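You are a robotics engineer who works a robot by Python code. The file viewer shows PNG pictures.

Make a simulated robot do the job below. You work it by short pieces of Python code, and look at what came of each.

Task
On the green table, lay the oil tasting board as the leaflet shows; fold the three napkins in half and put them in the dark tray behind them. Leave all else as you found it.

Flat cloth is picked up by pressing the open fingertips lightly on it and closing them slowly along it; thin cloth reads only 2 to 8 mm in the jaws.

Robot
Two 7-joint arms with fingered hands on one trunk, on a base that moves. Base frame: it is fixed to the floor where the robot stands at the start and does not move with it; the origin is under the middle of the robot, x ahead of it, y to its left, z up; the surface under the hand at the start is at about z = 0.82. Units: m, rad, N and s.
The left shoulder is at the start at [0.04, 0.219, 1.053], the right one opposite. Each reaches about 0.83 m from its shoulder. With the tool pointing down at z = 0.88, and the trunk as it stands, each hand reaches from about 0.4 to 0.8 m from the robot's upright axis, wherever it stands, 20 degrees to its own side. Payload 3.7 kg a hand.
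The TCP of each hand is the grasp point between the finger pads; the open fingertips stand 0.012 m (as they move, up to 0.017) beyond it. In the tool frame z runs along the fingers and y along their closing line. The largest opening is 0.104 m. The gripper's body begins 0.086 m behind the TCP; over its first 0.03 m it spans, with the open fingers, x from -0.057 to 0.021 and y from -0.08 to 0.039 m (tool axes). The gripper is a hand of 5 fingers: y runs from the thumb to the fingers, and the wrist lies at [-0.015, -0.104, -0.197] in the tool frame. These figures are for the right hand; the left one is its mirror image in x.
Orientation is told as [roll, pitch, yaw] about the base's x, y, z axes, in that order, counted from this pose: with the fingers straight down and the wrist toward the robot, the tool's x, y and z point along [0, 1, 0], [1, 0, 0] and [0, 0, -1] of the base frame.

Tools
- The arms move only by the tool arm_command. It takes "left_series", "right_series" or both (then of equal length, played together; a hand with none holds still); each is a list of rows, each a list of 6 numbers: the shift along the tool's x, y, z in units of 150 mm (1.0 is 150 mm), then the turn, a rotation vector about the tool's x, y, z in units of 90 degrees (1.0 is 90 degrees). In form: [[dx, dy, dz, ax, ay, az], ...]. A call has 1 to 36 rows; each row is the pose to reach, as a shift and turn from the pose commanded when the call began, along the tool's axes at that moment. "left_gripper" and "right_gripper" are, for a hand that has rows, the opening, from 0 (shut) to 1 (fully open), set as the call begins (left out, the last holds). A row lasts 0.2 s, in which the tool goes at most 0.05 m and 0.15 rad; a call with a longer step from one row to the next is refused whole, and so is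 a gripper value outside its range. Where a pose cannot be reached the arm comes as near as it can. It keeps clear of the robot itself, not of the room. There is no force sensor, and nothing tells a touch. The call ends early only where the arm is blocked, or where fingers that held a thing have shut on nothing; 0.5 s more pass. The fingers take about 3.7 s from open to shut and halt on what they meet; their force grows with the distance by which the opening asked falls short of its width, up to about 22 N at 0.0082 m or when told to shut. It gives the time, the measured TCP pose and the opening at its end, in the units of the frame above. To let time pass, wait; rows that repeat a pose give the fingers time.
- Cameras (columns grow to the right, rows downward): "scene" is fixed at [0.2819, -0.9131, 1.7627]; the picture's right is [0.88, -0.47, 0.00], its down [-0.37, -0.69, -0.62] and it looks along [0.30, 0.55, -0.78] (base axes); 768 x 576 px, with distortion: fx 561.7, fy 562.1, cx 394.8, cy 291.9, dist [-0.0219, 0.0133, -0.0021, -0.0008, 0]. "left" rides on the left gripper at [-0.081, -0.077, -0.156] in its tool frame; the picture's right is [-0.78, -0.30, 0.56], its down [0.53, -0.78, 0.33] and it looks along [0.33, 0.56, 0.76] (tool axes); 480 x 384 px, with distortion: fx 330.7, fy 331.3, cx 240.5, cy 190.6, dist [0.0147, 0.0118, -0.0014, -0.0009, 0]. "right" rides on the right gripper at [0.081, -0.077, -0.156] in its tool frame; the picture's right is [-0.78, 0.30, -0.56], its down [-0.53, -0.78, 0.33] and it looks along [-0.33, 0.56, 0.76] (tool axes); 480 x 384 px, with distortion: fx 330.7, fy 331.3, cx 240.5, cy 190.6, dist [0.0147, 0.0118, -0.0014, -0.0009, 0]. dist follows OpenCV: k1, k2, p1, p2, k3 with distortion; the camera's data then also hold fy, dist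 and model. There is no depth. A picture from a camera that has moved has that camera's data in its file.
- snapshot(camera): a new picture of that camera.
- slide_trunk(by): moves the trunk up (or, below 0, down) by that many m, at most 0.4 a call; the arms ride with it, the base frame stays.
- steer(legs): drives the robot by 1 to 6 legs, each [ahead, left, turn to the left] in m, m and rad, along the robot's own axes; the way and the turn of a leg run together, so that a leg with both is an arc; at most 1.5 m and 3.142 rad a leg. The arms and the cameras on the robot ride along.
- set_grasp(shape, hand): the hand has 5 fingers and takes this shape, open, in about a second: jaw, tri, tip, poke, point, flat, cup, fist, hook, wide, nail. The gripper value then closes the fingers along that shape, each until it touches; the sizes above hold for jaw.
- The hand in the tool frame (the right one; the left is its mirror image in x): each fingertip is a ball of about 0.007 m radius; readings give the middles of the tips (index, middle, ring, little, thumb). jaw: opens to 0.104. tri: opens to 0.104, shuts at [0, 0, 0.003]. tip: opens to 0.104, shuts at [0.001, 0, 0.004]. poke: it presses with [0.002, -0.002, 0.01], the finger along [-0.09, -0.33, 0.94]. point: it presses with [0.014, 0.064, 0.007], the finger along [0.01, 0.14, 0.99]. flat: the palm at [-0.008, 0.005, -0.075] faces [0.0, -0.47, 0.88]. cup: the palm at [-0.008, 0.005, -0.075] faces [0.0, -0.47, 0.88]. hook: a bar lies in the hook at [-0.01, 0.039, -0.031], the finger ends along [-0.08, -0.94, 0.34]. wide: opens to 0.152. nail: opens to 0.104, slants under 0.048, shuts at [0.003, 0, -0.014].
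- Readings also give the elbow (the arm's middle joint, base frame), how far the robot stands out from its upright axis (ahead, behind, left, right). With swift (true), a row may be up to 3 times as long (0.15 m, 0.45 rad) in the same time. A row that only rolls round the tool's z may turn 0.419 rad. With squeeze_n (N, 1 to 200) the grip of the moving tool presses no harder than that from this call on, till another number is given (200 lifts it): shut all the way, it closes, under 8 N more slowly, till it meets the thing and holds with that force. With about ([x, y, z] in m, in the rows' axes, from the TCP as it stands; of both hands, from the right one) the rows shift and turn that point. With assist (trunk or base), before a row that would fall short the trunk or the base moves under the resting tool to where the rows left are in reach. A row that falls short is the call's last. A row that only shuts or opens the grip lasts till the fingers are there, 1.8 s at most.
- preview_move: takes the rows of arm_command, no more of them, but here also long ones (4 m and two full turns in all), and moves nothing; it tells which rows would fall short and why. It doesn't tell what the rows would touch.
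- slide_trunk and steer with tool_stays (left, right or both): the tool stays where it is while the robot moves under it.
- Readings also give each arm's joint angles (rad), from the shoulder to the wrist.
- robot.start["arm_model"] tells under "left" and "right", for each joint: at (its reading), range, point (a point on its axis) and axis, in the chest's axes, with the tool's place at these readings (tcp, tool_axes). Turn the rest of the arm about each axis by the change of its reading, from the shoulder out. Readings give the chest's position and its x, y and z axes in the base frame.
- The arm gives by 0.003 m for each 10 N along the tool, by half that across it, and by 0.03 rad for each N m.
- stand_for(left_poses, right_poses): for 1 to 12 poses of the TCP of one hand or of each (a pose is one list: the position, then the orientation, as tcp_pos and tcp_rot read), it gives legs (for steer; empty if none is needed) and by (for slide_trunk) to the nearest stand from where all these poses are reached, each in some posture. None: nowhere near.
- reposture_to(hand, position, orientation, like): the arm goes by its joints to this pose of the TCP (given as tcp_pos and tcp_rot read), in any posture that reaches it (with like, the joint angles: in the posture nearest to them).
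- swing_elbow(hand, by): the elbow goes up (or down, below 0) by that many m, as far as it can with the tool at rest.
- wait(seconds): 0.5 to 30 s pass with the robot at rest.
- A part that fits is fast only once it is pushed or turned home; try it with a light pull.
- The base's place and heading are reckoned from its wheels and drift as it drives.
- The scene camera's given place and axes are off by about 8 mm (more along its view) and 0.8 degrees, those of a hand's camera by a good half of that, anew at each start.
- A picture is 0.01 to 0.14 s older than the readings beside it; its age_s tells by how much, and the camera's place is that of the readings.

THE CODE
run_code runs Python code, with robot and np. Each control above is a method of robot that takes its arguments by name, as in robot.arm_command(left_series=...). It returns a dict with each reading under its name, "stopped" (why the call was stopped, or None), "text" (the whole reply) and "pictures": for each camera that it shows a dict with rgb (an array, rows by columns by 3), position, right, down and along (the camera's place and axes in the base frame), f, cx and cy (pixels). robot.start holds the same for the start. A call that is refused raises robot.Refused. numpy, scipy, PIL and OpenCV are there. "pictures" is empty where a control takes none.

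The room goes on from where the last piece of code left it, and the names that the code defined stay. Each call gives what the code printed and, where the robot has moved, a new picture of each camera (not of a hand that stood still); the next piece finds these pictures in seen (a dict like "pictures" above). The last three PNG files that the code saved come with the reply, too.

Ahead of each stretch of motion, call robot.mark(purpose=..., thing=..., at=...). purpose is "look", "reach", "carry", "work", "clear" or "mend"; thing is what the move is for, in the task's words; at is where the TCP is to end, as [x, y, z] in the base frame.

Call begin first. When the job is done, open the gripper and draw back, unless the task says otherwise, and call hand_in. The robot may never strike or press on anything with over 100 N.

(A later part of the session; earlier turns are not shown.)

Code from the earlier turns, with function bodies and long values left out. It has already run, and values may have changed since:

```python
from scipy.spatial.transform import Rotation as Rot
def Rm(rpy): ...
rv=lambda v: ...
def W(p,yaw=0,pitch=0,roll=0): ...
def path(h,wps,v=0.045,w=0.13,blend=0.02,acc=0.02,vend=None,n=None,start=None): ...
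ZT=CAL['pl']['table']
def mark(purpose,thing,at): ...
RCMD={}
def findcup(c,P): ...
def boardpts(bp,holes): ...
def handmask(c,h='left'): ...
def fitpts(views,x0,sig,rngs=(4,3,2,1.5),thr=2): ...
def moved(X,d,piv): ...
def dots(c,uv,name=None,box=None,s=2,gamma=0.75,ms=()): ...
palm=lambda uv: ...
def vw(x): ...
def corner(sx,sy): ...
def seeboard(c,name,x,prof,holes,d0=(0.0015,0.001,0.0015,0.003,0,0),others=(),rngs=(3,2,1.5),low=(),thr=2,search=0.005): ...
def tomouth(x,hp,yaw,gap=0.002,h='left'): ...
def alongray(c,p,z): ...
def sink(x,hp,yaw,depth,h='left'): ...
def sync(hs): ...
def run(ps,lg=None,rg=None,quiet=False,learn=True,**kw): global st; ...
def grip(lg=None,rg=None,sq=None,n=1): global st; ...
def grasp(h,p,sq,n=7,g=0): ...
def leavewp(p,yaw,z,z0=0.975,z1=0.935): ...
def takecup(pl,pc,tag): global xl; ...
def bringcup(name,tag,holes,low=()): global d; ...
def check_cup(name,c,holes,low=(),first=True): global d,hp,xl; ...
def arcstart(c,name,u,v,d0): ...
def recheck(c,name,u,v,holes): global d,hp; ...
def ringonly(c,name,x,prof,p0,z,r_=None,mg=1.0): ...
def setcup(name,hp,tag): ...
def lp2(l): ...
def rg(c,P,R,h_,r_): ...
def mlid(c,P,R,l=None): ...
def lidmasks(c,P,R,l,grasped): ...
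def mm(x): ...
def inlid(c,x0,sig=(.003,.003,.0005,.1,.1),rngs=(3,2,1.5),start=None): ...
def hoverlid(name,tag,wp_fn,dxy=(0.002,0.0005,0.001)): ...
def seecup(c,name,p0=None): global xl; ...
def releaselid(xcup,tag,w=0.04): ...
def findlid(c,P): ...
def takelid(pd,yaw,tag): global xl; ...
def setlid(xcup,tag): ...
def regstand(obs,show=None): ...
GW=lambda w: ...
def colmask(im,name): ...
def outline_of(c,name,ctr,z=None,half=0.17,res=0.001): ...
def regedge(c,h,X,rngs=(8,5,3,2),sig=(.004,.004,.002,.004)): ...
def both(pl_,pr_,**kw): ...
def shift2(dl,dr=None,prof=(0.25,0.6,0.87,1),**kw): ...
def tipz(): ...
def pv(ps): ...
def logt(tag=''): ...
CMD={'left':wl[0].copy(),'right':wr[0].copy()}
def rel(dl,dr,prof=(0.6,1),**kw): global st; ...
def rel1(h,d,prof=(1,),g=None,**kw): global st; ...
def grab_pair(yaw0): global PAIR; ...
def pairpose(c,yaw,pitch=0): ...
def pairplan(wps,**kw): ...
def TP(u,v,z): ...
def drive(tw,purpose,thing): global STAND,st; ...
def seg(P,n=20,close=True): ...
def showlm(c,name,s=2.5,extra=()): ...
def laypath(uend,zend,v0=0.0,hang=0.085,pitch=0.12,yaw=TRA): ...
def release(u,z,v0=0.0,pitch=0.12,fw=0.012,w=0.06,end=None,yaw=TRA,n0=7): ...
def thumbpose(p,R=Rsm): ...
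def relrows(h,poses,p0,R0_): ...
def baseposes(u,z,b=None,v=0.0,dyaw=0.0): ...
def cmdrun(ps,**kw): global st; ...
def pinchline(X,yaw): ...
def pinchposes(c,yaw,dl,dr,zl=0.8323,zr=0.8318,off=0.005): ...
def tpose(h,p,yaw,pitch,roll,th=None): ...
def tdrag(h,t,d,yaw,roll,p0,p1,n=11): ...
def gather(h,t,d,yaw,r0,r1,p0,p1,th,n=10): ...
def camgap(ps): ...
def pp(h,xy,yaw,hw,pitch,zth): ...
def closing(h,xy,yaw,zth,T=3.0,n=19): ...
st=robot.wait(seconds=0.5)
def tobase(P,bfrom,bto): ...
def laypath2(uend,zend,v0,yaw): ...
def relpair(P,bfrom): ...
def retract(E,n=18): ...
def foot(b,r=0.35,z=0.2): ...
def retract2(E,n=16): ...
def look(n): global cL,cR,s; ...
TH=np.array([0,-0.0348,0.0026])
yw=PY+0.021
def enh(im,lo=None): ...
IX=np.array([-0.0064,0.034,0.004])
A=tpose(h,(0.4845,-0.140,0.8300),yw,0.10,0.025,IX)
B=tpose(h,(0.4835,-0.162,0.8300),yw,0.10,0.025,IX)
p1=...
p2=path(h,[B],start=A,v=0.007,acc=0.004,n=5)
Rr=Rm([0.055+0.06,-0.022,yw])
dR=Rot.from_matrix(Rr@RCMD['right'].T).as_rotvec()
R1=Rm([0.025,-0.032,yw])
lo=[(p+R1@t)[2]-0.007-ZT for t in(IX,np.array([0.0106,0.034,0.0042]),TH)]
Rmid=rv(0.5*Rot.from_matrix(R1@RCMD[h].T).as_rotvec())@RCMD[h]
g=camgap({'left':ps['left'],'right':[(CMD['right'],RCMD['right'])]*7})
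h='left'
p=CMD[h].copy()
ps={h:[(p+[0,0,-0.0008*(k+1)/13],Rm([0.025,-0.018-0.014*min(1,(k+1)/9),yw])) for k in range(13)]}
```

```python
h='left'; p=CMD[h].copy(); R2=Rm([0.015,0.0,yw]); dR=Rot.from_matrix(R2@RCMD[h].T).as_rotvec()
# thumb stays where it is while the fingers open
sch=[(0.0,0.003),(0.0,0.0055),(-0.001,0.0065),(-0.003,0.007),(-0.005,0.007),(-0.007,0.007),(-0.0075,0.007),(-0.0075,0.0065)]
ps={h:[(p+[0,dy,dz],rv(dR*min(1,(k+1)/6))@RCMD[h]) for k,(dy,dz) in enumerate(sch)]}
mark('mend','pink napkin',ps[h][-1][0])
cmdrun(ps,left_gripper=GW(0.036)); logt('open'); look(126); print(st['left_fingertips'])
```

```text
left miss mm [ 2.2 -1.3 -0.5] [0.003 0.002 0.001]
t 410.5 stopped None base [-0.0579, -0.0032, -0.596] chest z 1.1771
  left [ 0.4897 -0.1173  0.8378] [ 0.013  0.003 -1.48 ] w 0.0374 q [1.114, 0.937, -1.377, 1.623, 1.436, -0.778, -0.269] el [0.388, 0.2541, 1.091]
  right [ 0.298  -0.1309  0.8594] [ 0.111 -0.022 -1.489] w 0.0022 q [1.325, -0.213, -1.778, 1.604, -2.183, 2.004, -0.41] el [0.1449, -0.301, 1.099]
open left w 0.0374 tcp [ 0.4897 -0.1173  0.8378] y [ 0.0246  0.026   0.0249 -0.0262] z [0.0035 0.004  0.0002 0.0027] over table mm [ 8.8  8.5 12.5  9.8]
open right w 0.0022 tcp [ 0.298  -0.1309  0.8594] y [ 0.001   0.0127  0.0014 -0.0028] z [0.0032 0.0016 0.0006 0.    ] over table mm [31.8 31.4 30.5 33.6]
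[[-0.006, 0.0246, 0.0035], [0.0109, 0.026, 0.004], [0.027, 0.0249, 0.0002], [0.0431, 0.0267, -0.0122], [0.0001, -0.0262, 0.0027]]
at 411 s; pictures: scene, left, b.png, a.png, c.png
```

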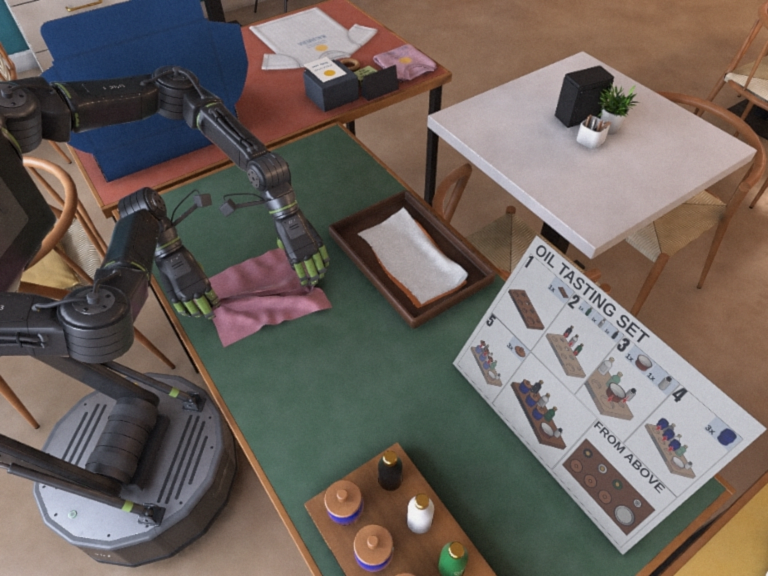

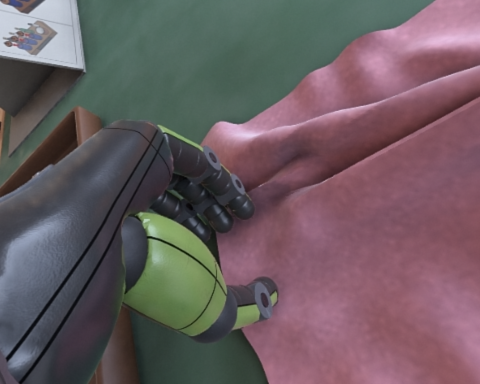

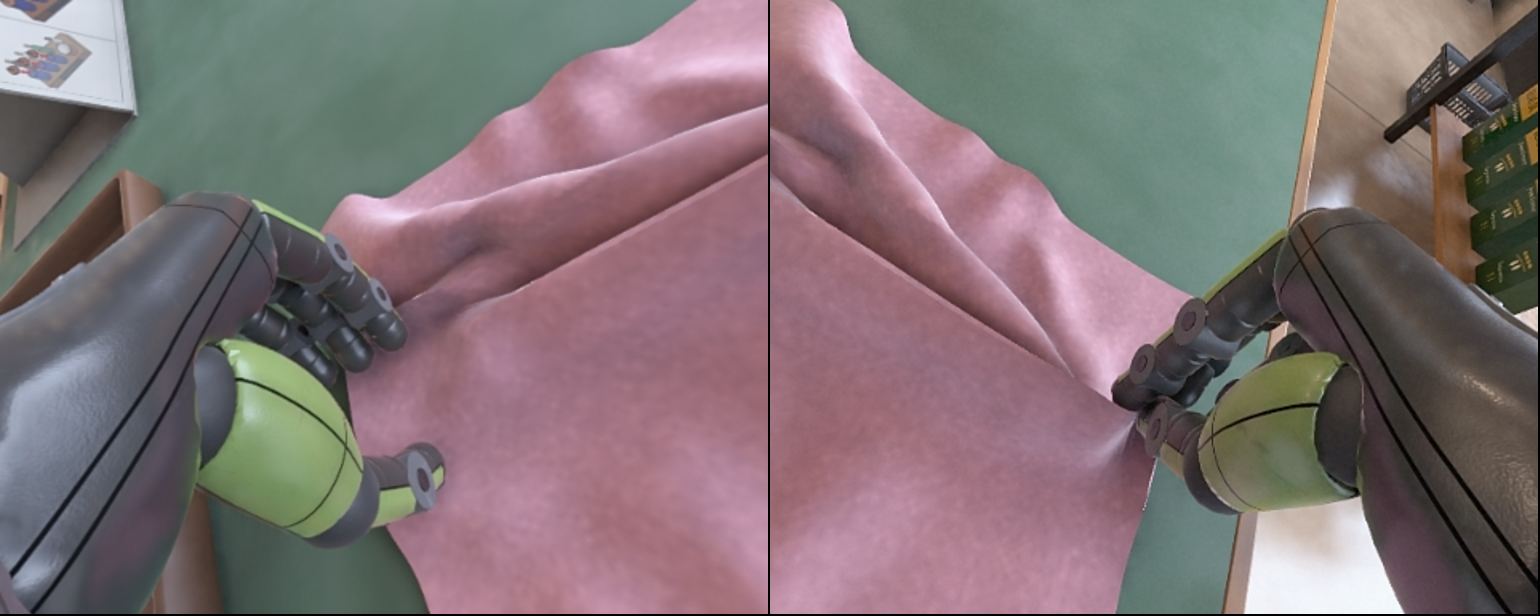

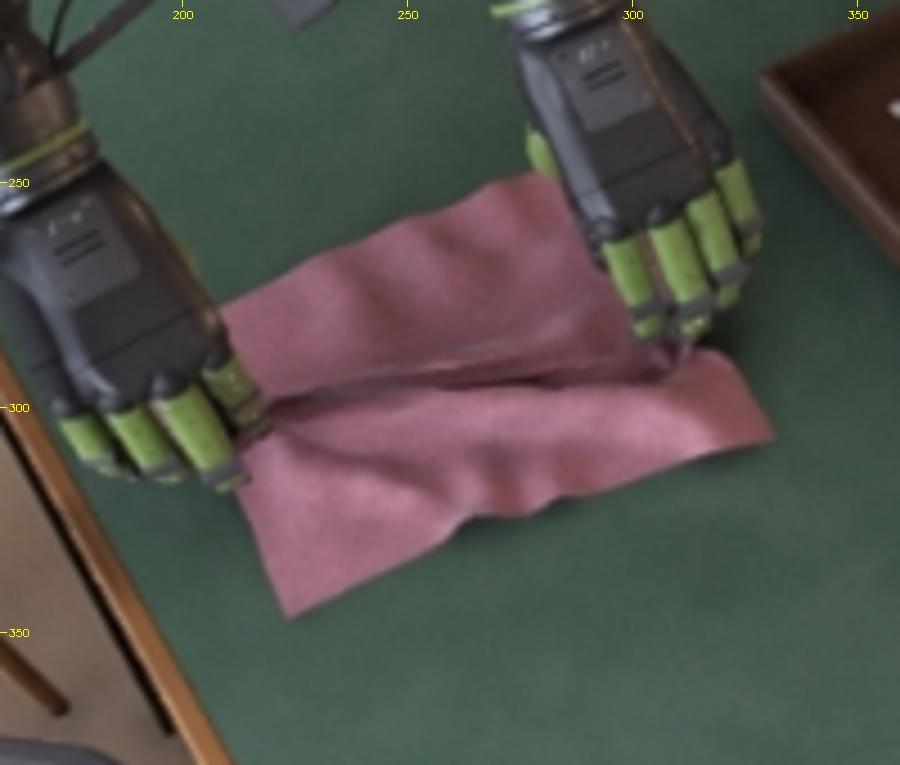

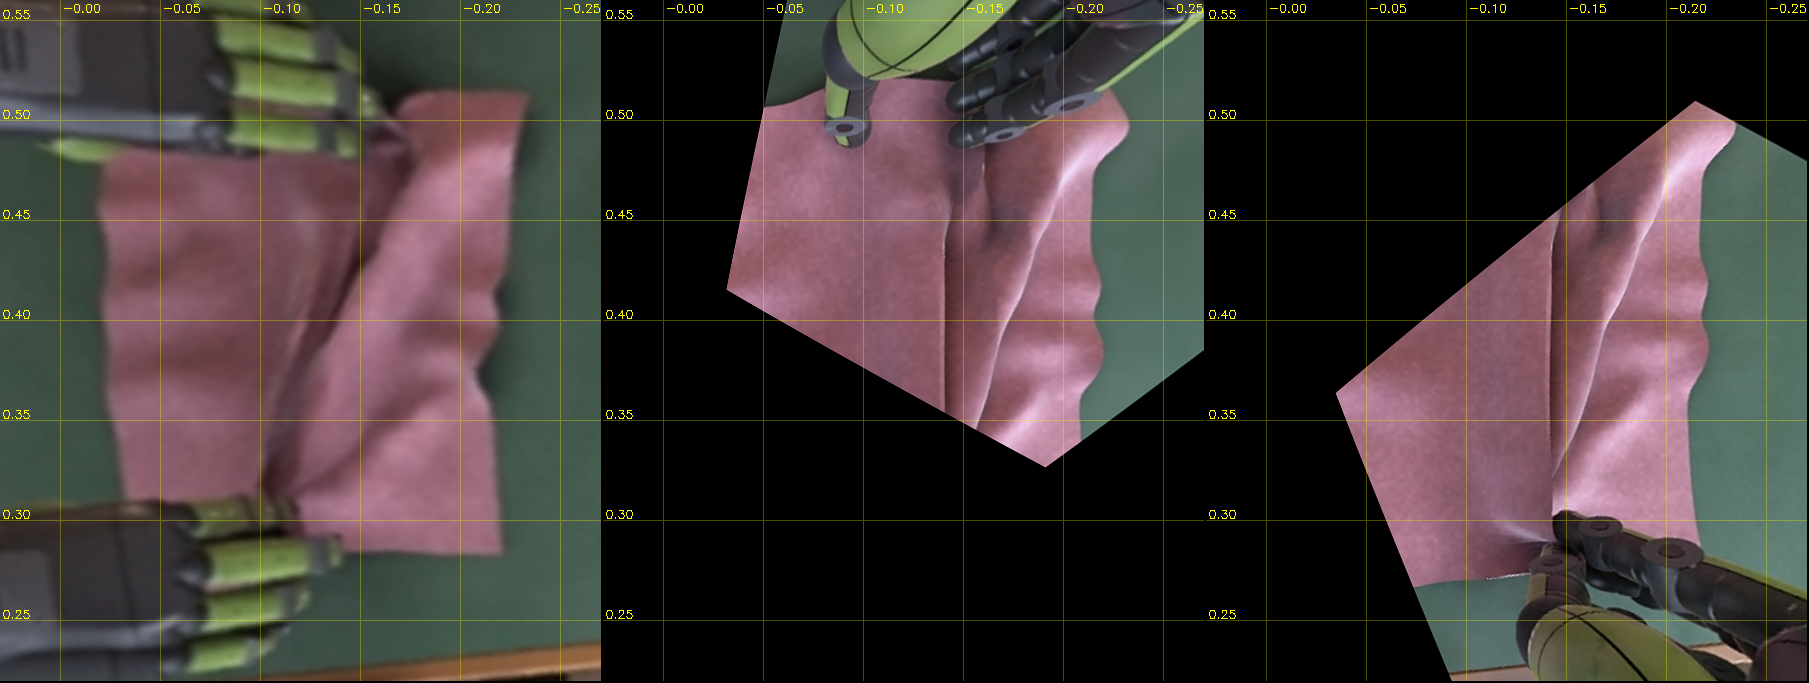

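```python
h='left'; p=CMD[h].copy(); R3=Rm([0.015,-0.022,yw]); A=p+[0,0,-0.0053]; B=A+[-0.001,0.031,0]
ps={h:[(p+[0,0,-0.003],R3),(A,R3),(A+[0,0.001,0],R3)]+path(h,[(B,R3)],start=(A+[0,0.001,0],R3),v=0.008,acc=0.004,n=6)+[(B+[0,0,0.002],R3),(B+[0,0,0.007],R3),(B+[0,-0.001,0.013],R3),(B+[0,-0.002,0.016],R3)]}
g=camgap({'left':ps['left'],'right':[(CMD['right'],RCMD['right'])]*len(ps[h])}); print('camgap',g)
if g>0.045:
    mark('mend','pink napkin',ps[h][-1][0])
    if cmdrun(ps): logt('drag'); look(127)
```

```text
camgap 0.05566641935506296
  left miss mm [ 3.  -0.7 -0.4] [ 0.002 -0.002  0.001]
t 413.4 stopped None base [-0.0579, -0.0031, -0.596] chest z 1.1771
  left [ 0.4895 -0.0877  0.8486] [ 0.017 -0.021 -1.48 ] w 0.0364 q [1.086, 1.04, -1.346, 1.698, 1.48, -0.759, -0.316] el [0.378, 0.2849, 1.099]
  right [ 0.298  -0.131   0.8594] [ 0.111 -0.022 -1.489] w 0.0022 q [1.325, -0.213, -1.778, 1.606, -2.183, 2.002, -0.412] el [0.1449, -0.301, 1.099]
drag left w 0.0364 tcp [ 0.4895 -0.0877  0.8486] y [ 0.0246  0.026   0.0249 -0.0262] z [0.0035 0.004  0.0002 0.0027] over table mm [20.1 19.9 24.  20. ]
drag right w 0.0022 tcp [ 0.298  -0.131   0.8594] y [ 0.001   0.0127  0.0014 -0.0028] z [0.0032 0.0016 0.0006 0.    ] over table mm [31.8 31.4 30.5 33.6]
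at 413 s; pictures: scene, left, b.png, a.png, c.png
```

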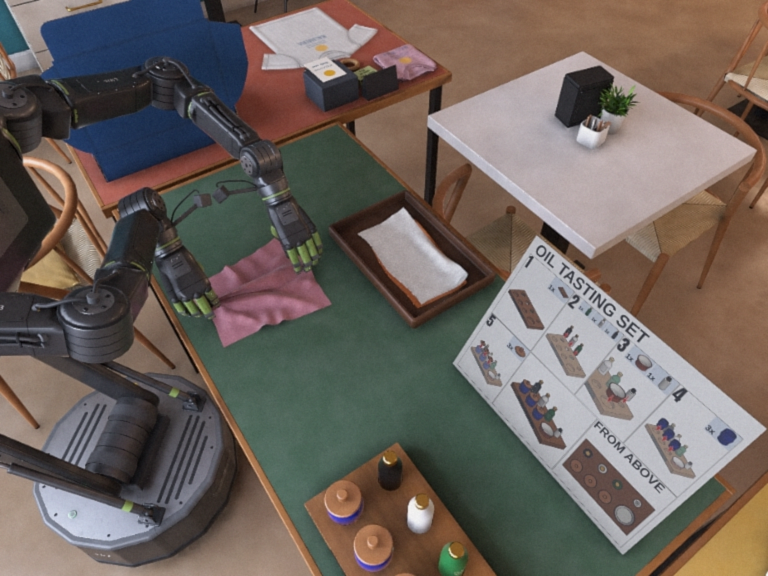

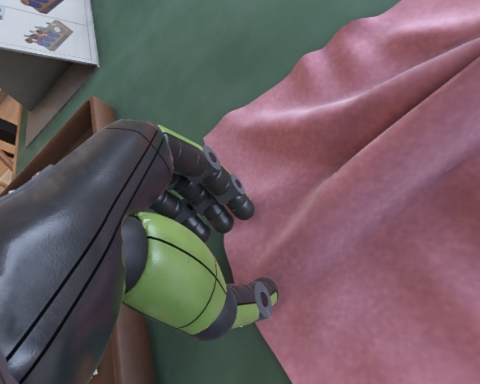

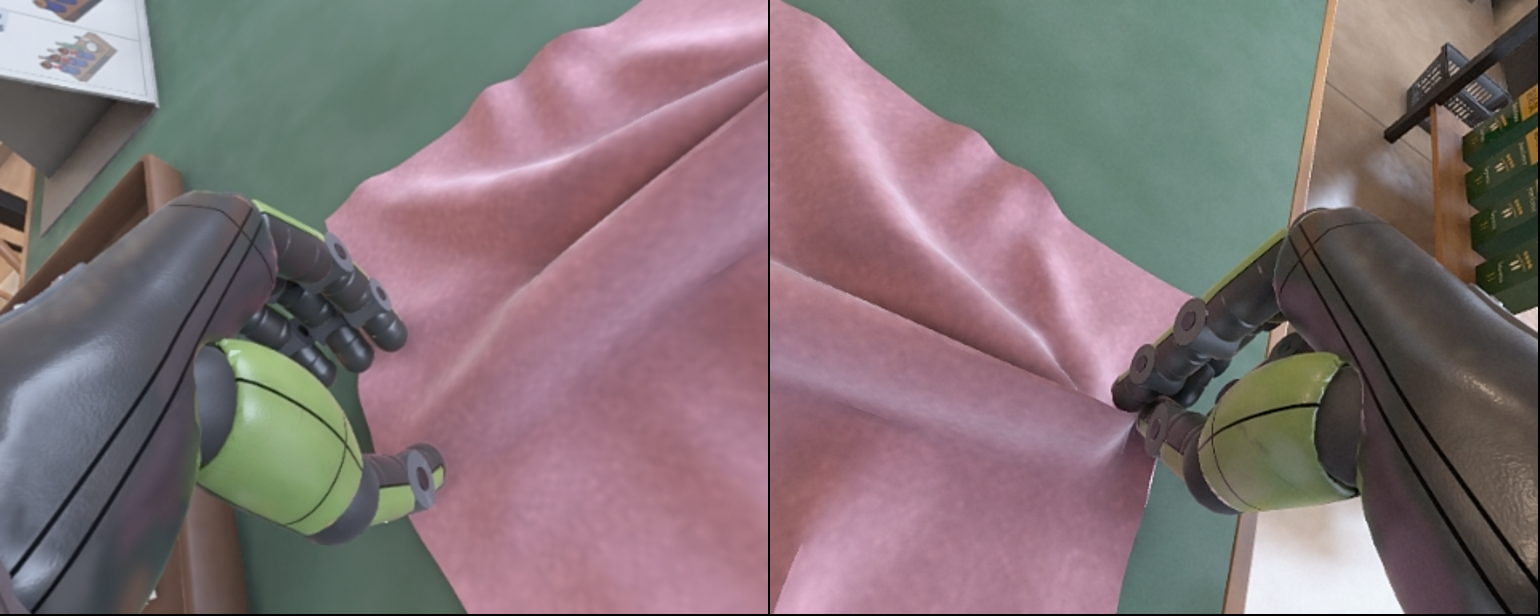

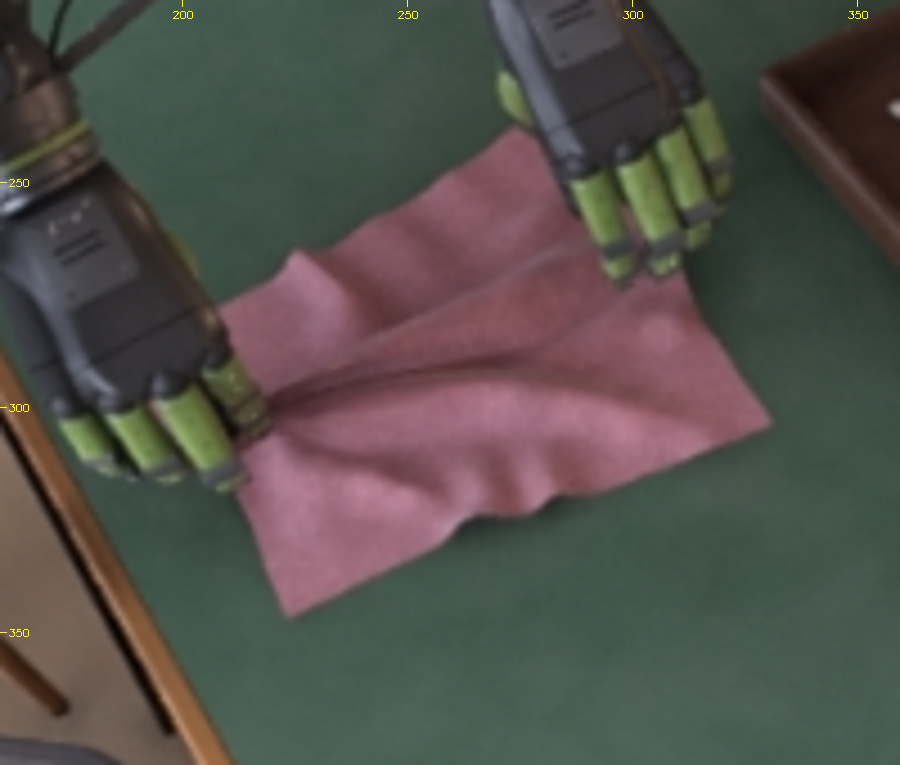

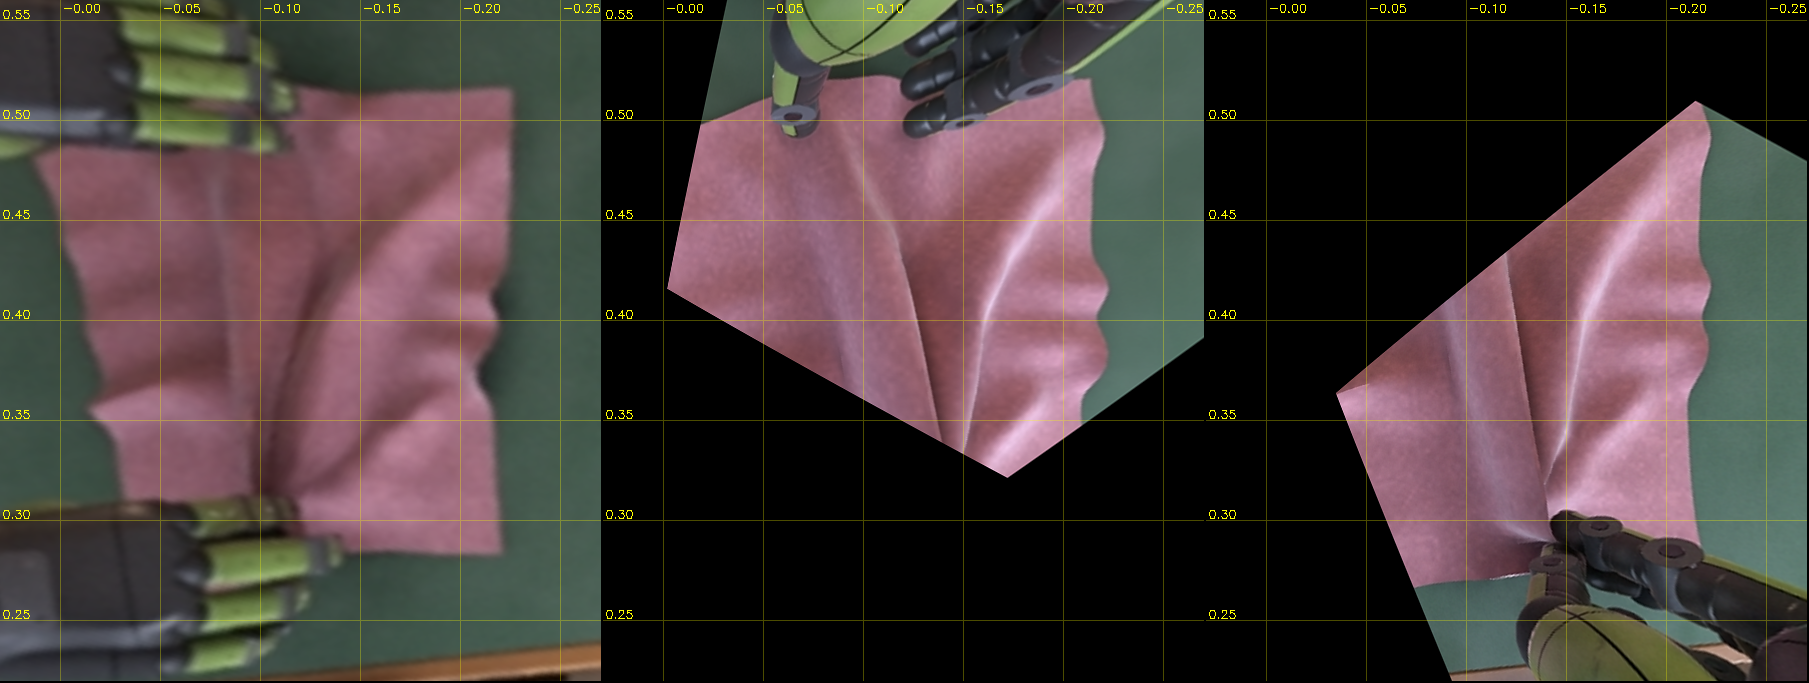

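```python
h='left'; p0=CMD[h].copy(); R1=Rm([0.02,-0.028,yw+0.01]); p=np.array([0.4865,-0.1045,0.8329])
ps={h:[(p0+(p-p0)*[a,a,b],R1) for a,b in((0.2,-0.03),(0.55,0.0),(0.87,0.1),(1,0.35),(1,0.65),(1,0.87),(1,0.97),(1,1))]}
g=camgap({'left':ps['left'],'right':[(CMD['right'],RCMD['right'])]*8}); print('camgap',g)
if g>0.045:
    mark('reach','pink napkin',p)
    if cmdrun(ps,left_gripper=GW(0.05)): logt('press'); look(128)
```

```text
camgap 0.04998892165784175
  left miss mm [ 2.6 -1.8  1.6] [ 0.003 -0.    -0.   ]
t 415.3 stopped None base [-0.0579, -0.0032, -0.596] chest z 1.1773
  left [ 0.4891 -0.1063  0.8345] [ 0.021 -0.025 -1.471] w 0.0486 q [1.094, 0.983, -1.388, 1.655, 1.44, -0.721, -0.279] el [0.3829, 0.2681, 1.093]
  right [ 0.2978 -0.131   0.8595] [ 0.112 -0.023 -1.489] w 0.0022 q [1.325, -0.213, -1.78, 1.604, -2.183, 2.002, -0.412] el [0.1449, -0.301, 1.099]
press left w 0.0486 tcp [ 0.4891 -0.1063  0.8345] y [ 0.0314  0.0321  0.0322 -0.0331] z [0.0046 0.0038 0.0003 0.0029] over table mm [ 5.2  6.4 10.2  5.4]
press right w 0.0022 tcp [ 0.2978 -0.131   0.8595] y [ 0.001   0.0127  0.0014 -0.0028] z [0.0032 0.0016 0.0006 0.    ] over table mm [31.9 31.5 30.6 33.6]
at 415 s; pictures: scene, left, b.png, a.png, c.png
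```

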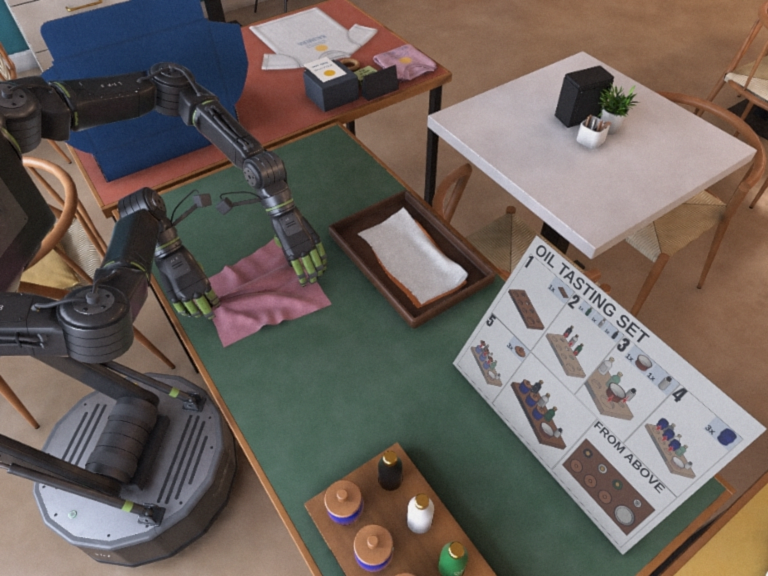

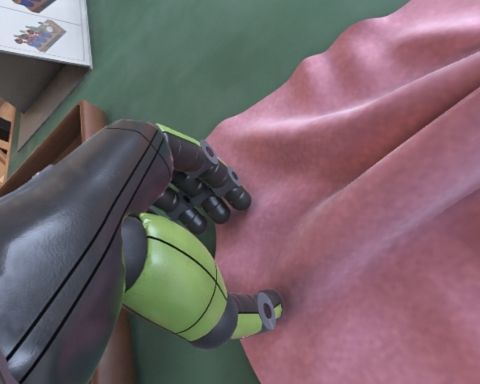

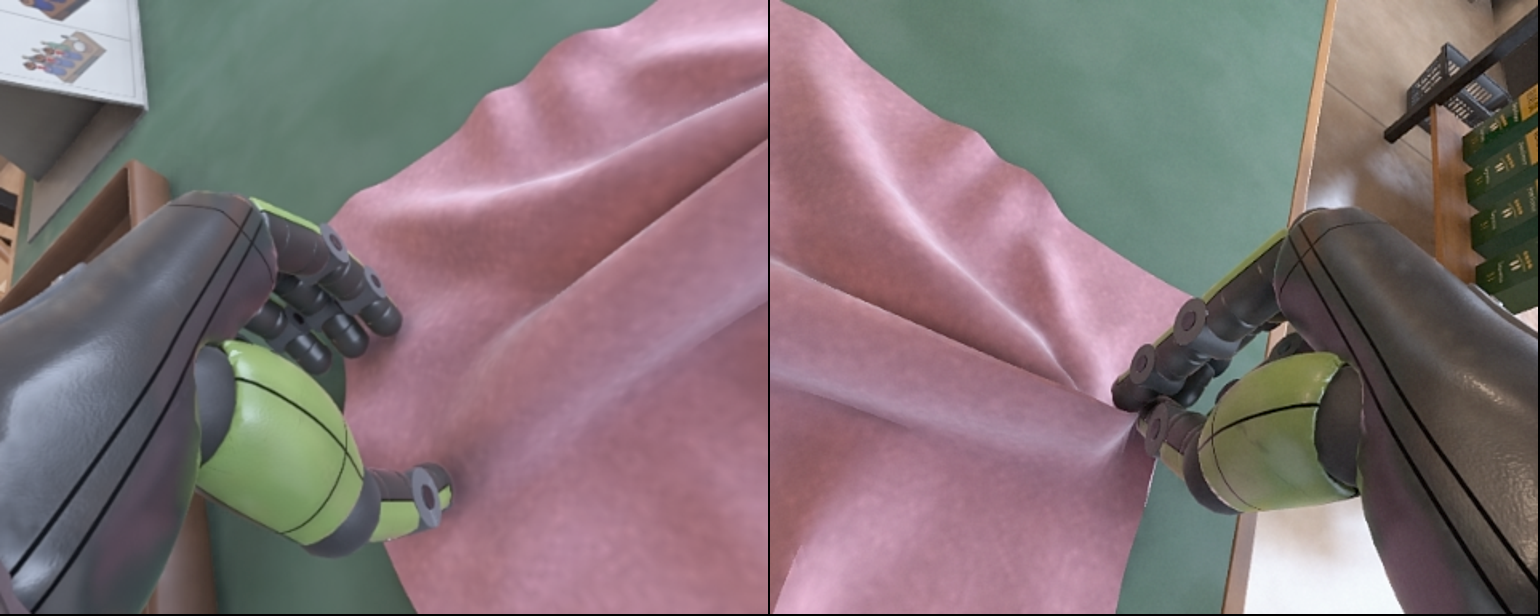

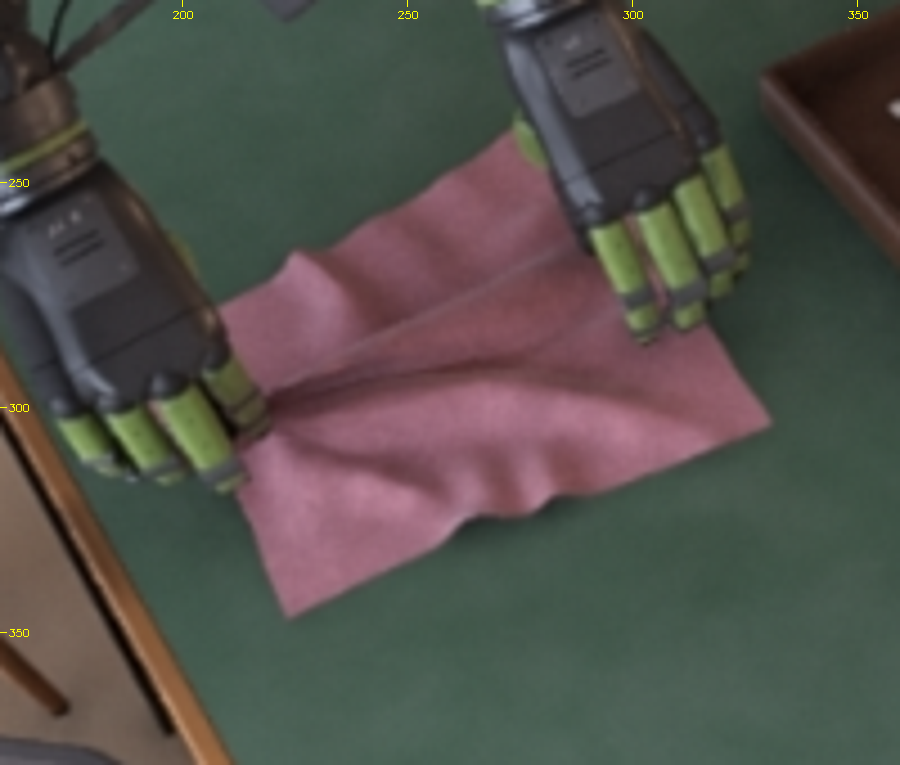

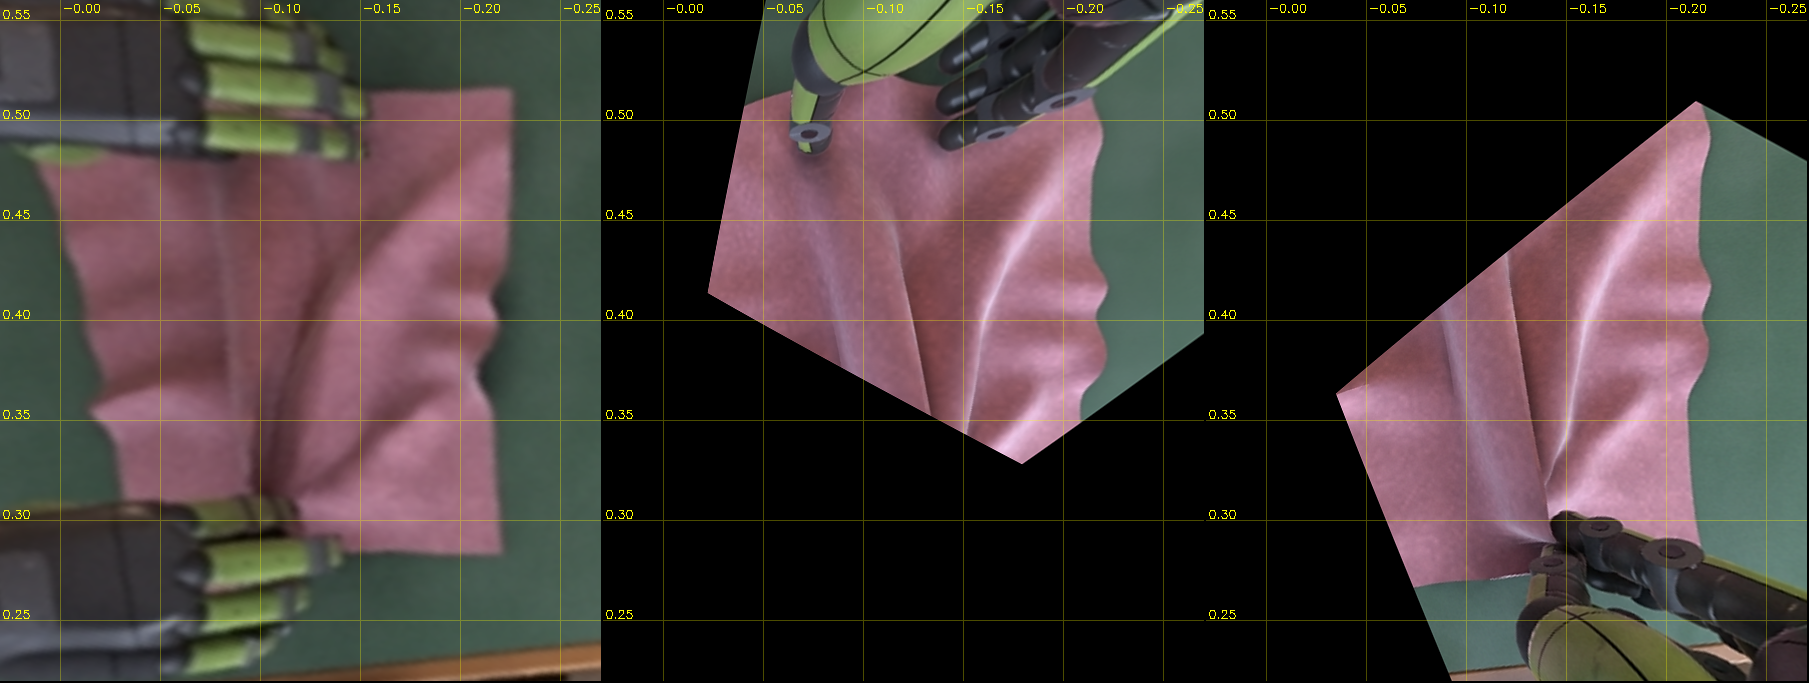

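```python
h='left'; p=CMD[h].copy(); ty=RCMD[h][:,1].copy(); ty[2]=0
ps={h:[(p+ty*0.020*min(1,(k+1)/9)+[0,0,-0.0008*(k+1)/13],Rm([0.02,-0.030-0.018*min(1,(k+1)/8),yw+0.01])) for k in range(13)]}
g=camgap({'left':ps['left'],'right':[(CMD['right'],RCMD['right'])]*13}); print('camgap',g)
if g>0.045:
    mark('work','pink napkin',ps[h][-1][0])
    if cmdrun(ps,left_gripper=0.0,squeeze_n=12): logt('shut'); look(129); print(st['left_fingertips'])
```

```text
camgap 0.05721235963715287
  left miss mm [2.7 0.  1.6] [0.006 0.    0.002]
t 418.0 stopped None base [-0.0579, -0.0032, -0.596] chest z 1.1772
  left [ 0.4912 -0.1243  0.8337] [ 0.02  -0.042 -1.469] w 0.0036 q [1.094, 0.932, -1.381, 1.614, 1.428, -0.714, -0.269] el [0.387, 0.2538, 1.0869]
  right [ 0.2977 -0.1306  0.8596] [ 0.112 -0.023 -1.489] w 0.0022 q [1.325, -0.213, -1.78, 1.604, -2.183, 2.002, -0.412] el [0.1449, -0.301, 1.099]
shut left w 0.0036 tcp [ 0.4912 -0.1243  0.8337] y [-0.0065 -0.0043  0.0005 -0.0223] z [-0.0004  0.0014 -0.0004  0.0015] over table mm [8.4 7.  9.3 5.9]
shut right w 0.0022 tcp [ 0.2977 -0.1306  0.8596] y [ 0.001   0.0127  0.0014 -0.0028] z [0.0032 0.0016 0.0006 0.    ] over table mm [32.  31.7 30.7 33.8]
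[[-0.0044, -0.0065, -0.0004], [0.0109, -0.0043, 0.0014], [0.0275, 0.0005, -0.0004], [0.0437, 0.0019, -0.0124], [0.0003, -0.0223, 0.0015]]
at 418 s; pictures: scene, left, b.png, a.png, c.png
```

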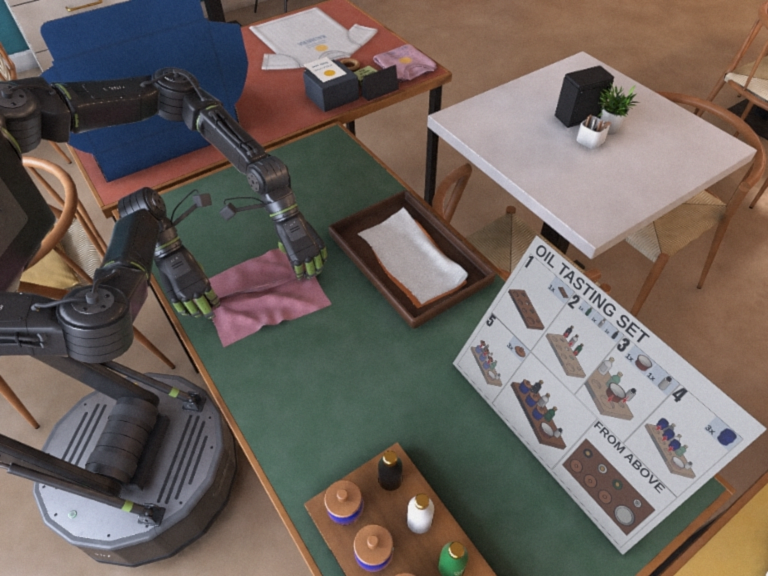

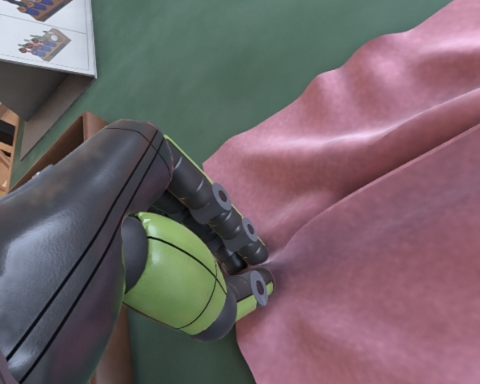

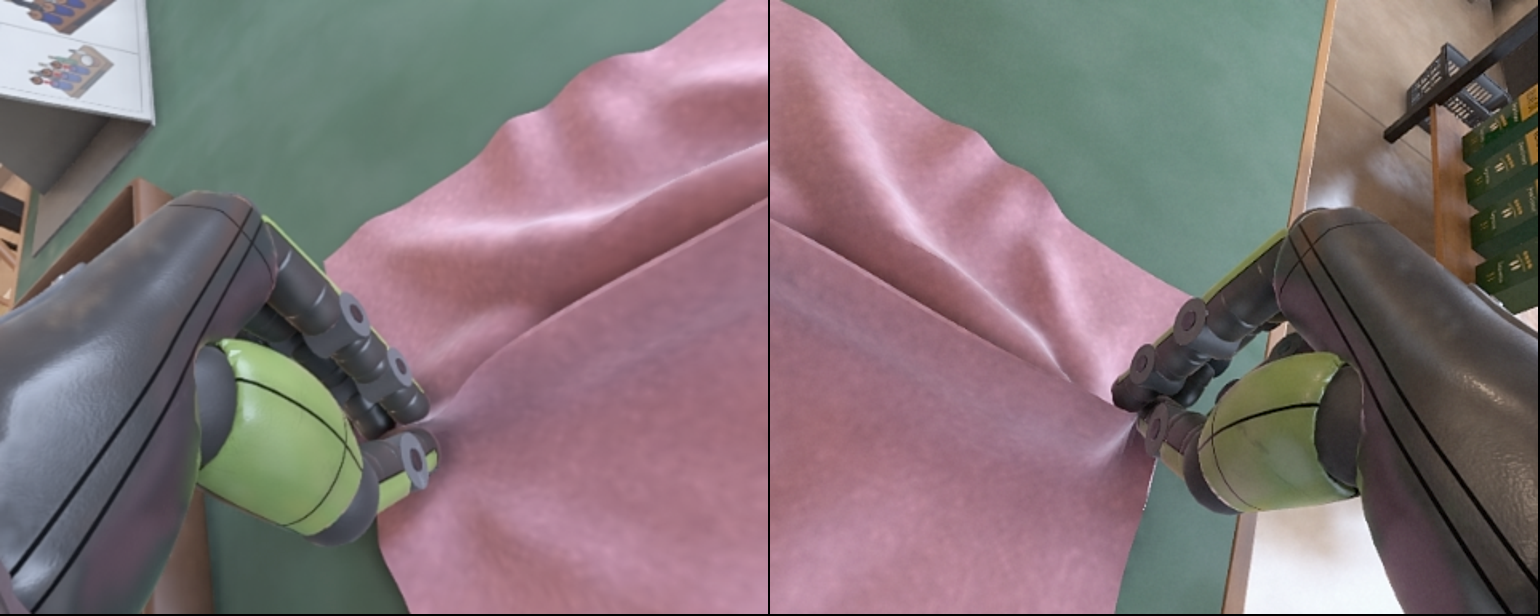

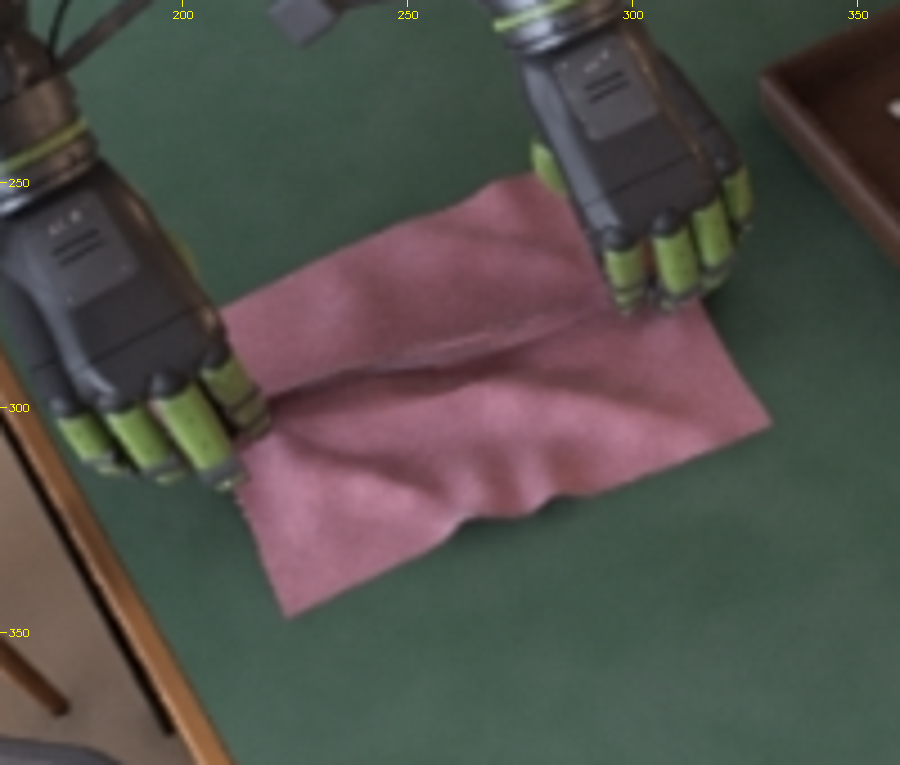

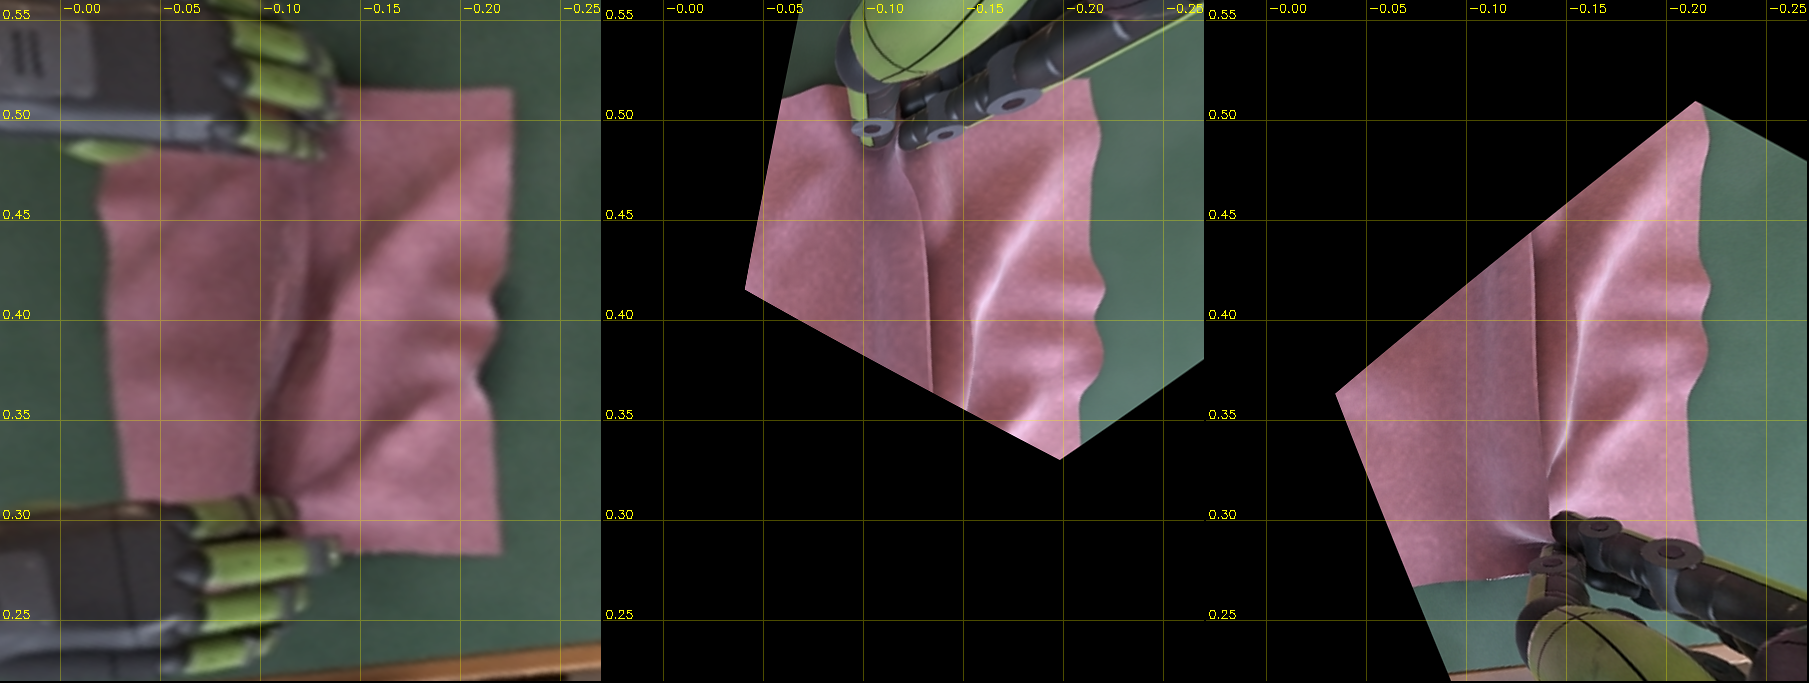

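```python
tl=W((CMD['left'][0]+0.001,CMD['left'][1]+0.001,0.8865),yw+0.02,-0.022,-0.06); tr=W((CMD['right'][0],CMD['right'][1],0.8855),yw+0.01,-0.022,0.065)
ps={}
for h,t,prof,rp in(('left',tl,(0.04,0.13,0.28,0.47,0.66,0.83,0.95,1),(0.05,0.2,0.45,0.7,0.9,1,1,1)),('right',tr,(0,0,0.03,0.18,0.42,0.7,0.92,1),(0,0,0,0.1,0.35,0.65,0.9,1))):
    dR=Rot.from_matrix(t[1]@RCMD[h].T).as_rotvec(); ps[h]=[(CMD[h]+(t[0]-CMD[h])*a,rv(dR*b)@RCMD[h]) for a,b in zip(prof,rp)]
g=camgap(ps); print('camgap',g)
if g>0.047:
    mark('work','pink napkin',tl[0])
    if cmdrun(ps): logt('lift'); look(130); print(st['left_fingertips'],st['right_fingertips'])
```

```text
camgap 0.050269480932447076
  left miss mm [ 2.5 -1.6 -0.3] [ 0.003 -0.002  0.002]
  right miss mm [0.8 0.2 0.6] [ 0.002  0.002 -0.007]
t 420.0 stopped None base [-0.0579, -0.0032, -0.596] chest z 1.1781
  left [ 0.492  -0.125   0.8862] [-0.057 -0.02  -1.459] w 0.0036 q [1.18, 0.944, -1.326, 1.618, 1.557, -0.869, -0.269] el [0.392, 0.2531, 1.106]
  right [ 0.2984 -0.131   0.8861] [ 0.063 -0.02  -1.478] w 0.0022 q [1.403, -0.225, -1.752, 1.602, -2.077, 2.016, -0.445] el [0.15, -0.3009, 1.1239]
lift left w 0.0036 tcp [ 0.492  -0.125   0.8862] y [-0.0058 -0.0043  0.0005 -0.019 ] z [ 0.0008  0.0014 -0.0004  0.0025] over table mm [60.2 58.7 59.7 58. ]
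lift right w 0.0022 tcp [ 0.2984 -0.131   0.8861] y [ 0.001   0.0127  0.0014 -0.0028] z [0.0032 0.0016 0.0006 0.    ] over table mm [58.1 58.6 58.5 60.4]
[[-0.0056, -0.0058, 0.0008], [0.0109, -0.0043, 0.0014], [0.0275, 0.0005, -0.0004], [0.0437, 0.0019, -0.0124], [-0.0002, -0.019, 0.0025]] [[0.0084, 0.001, 0.0032], [-0.0114, 0.0127, 0.0016], [-0.0265, 0.0014, 0.0006], [-0.0428, 0.0033, -0.0123], [-0.0035, -0.0028, 0.0]]
at 420 s; pictures: scene, right, left, b.png, a.png, c.png
```

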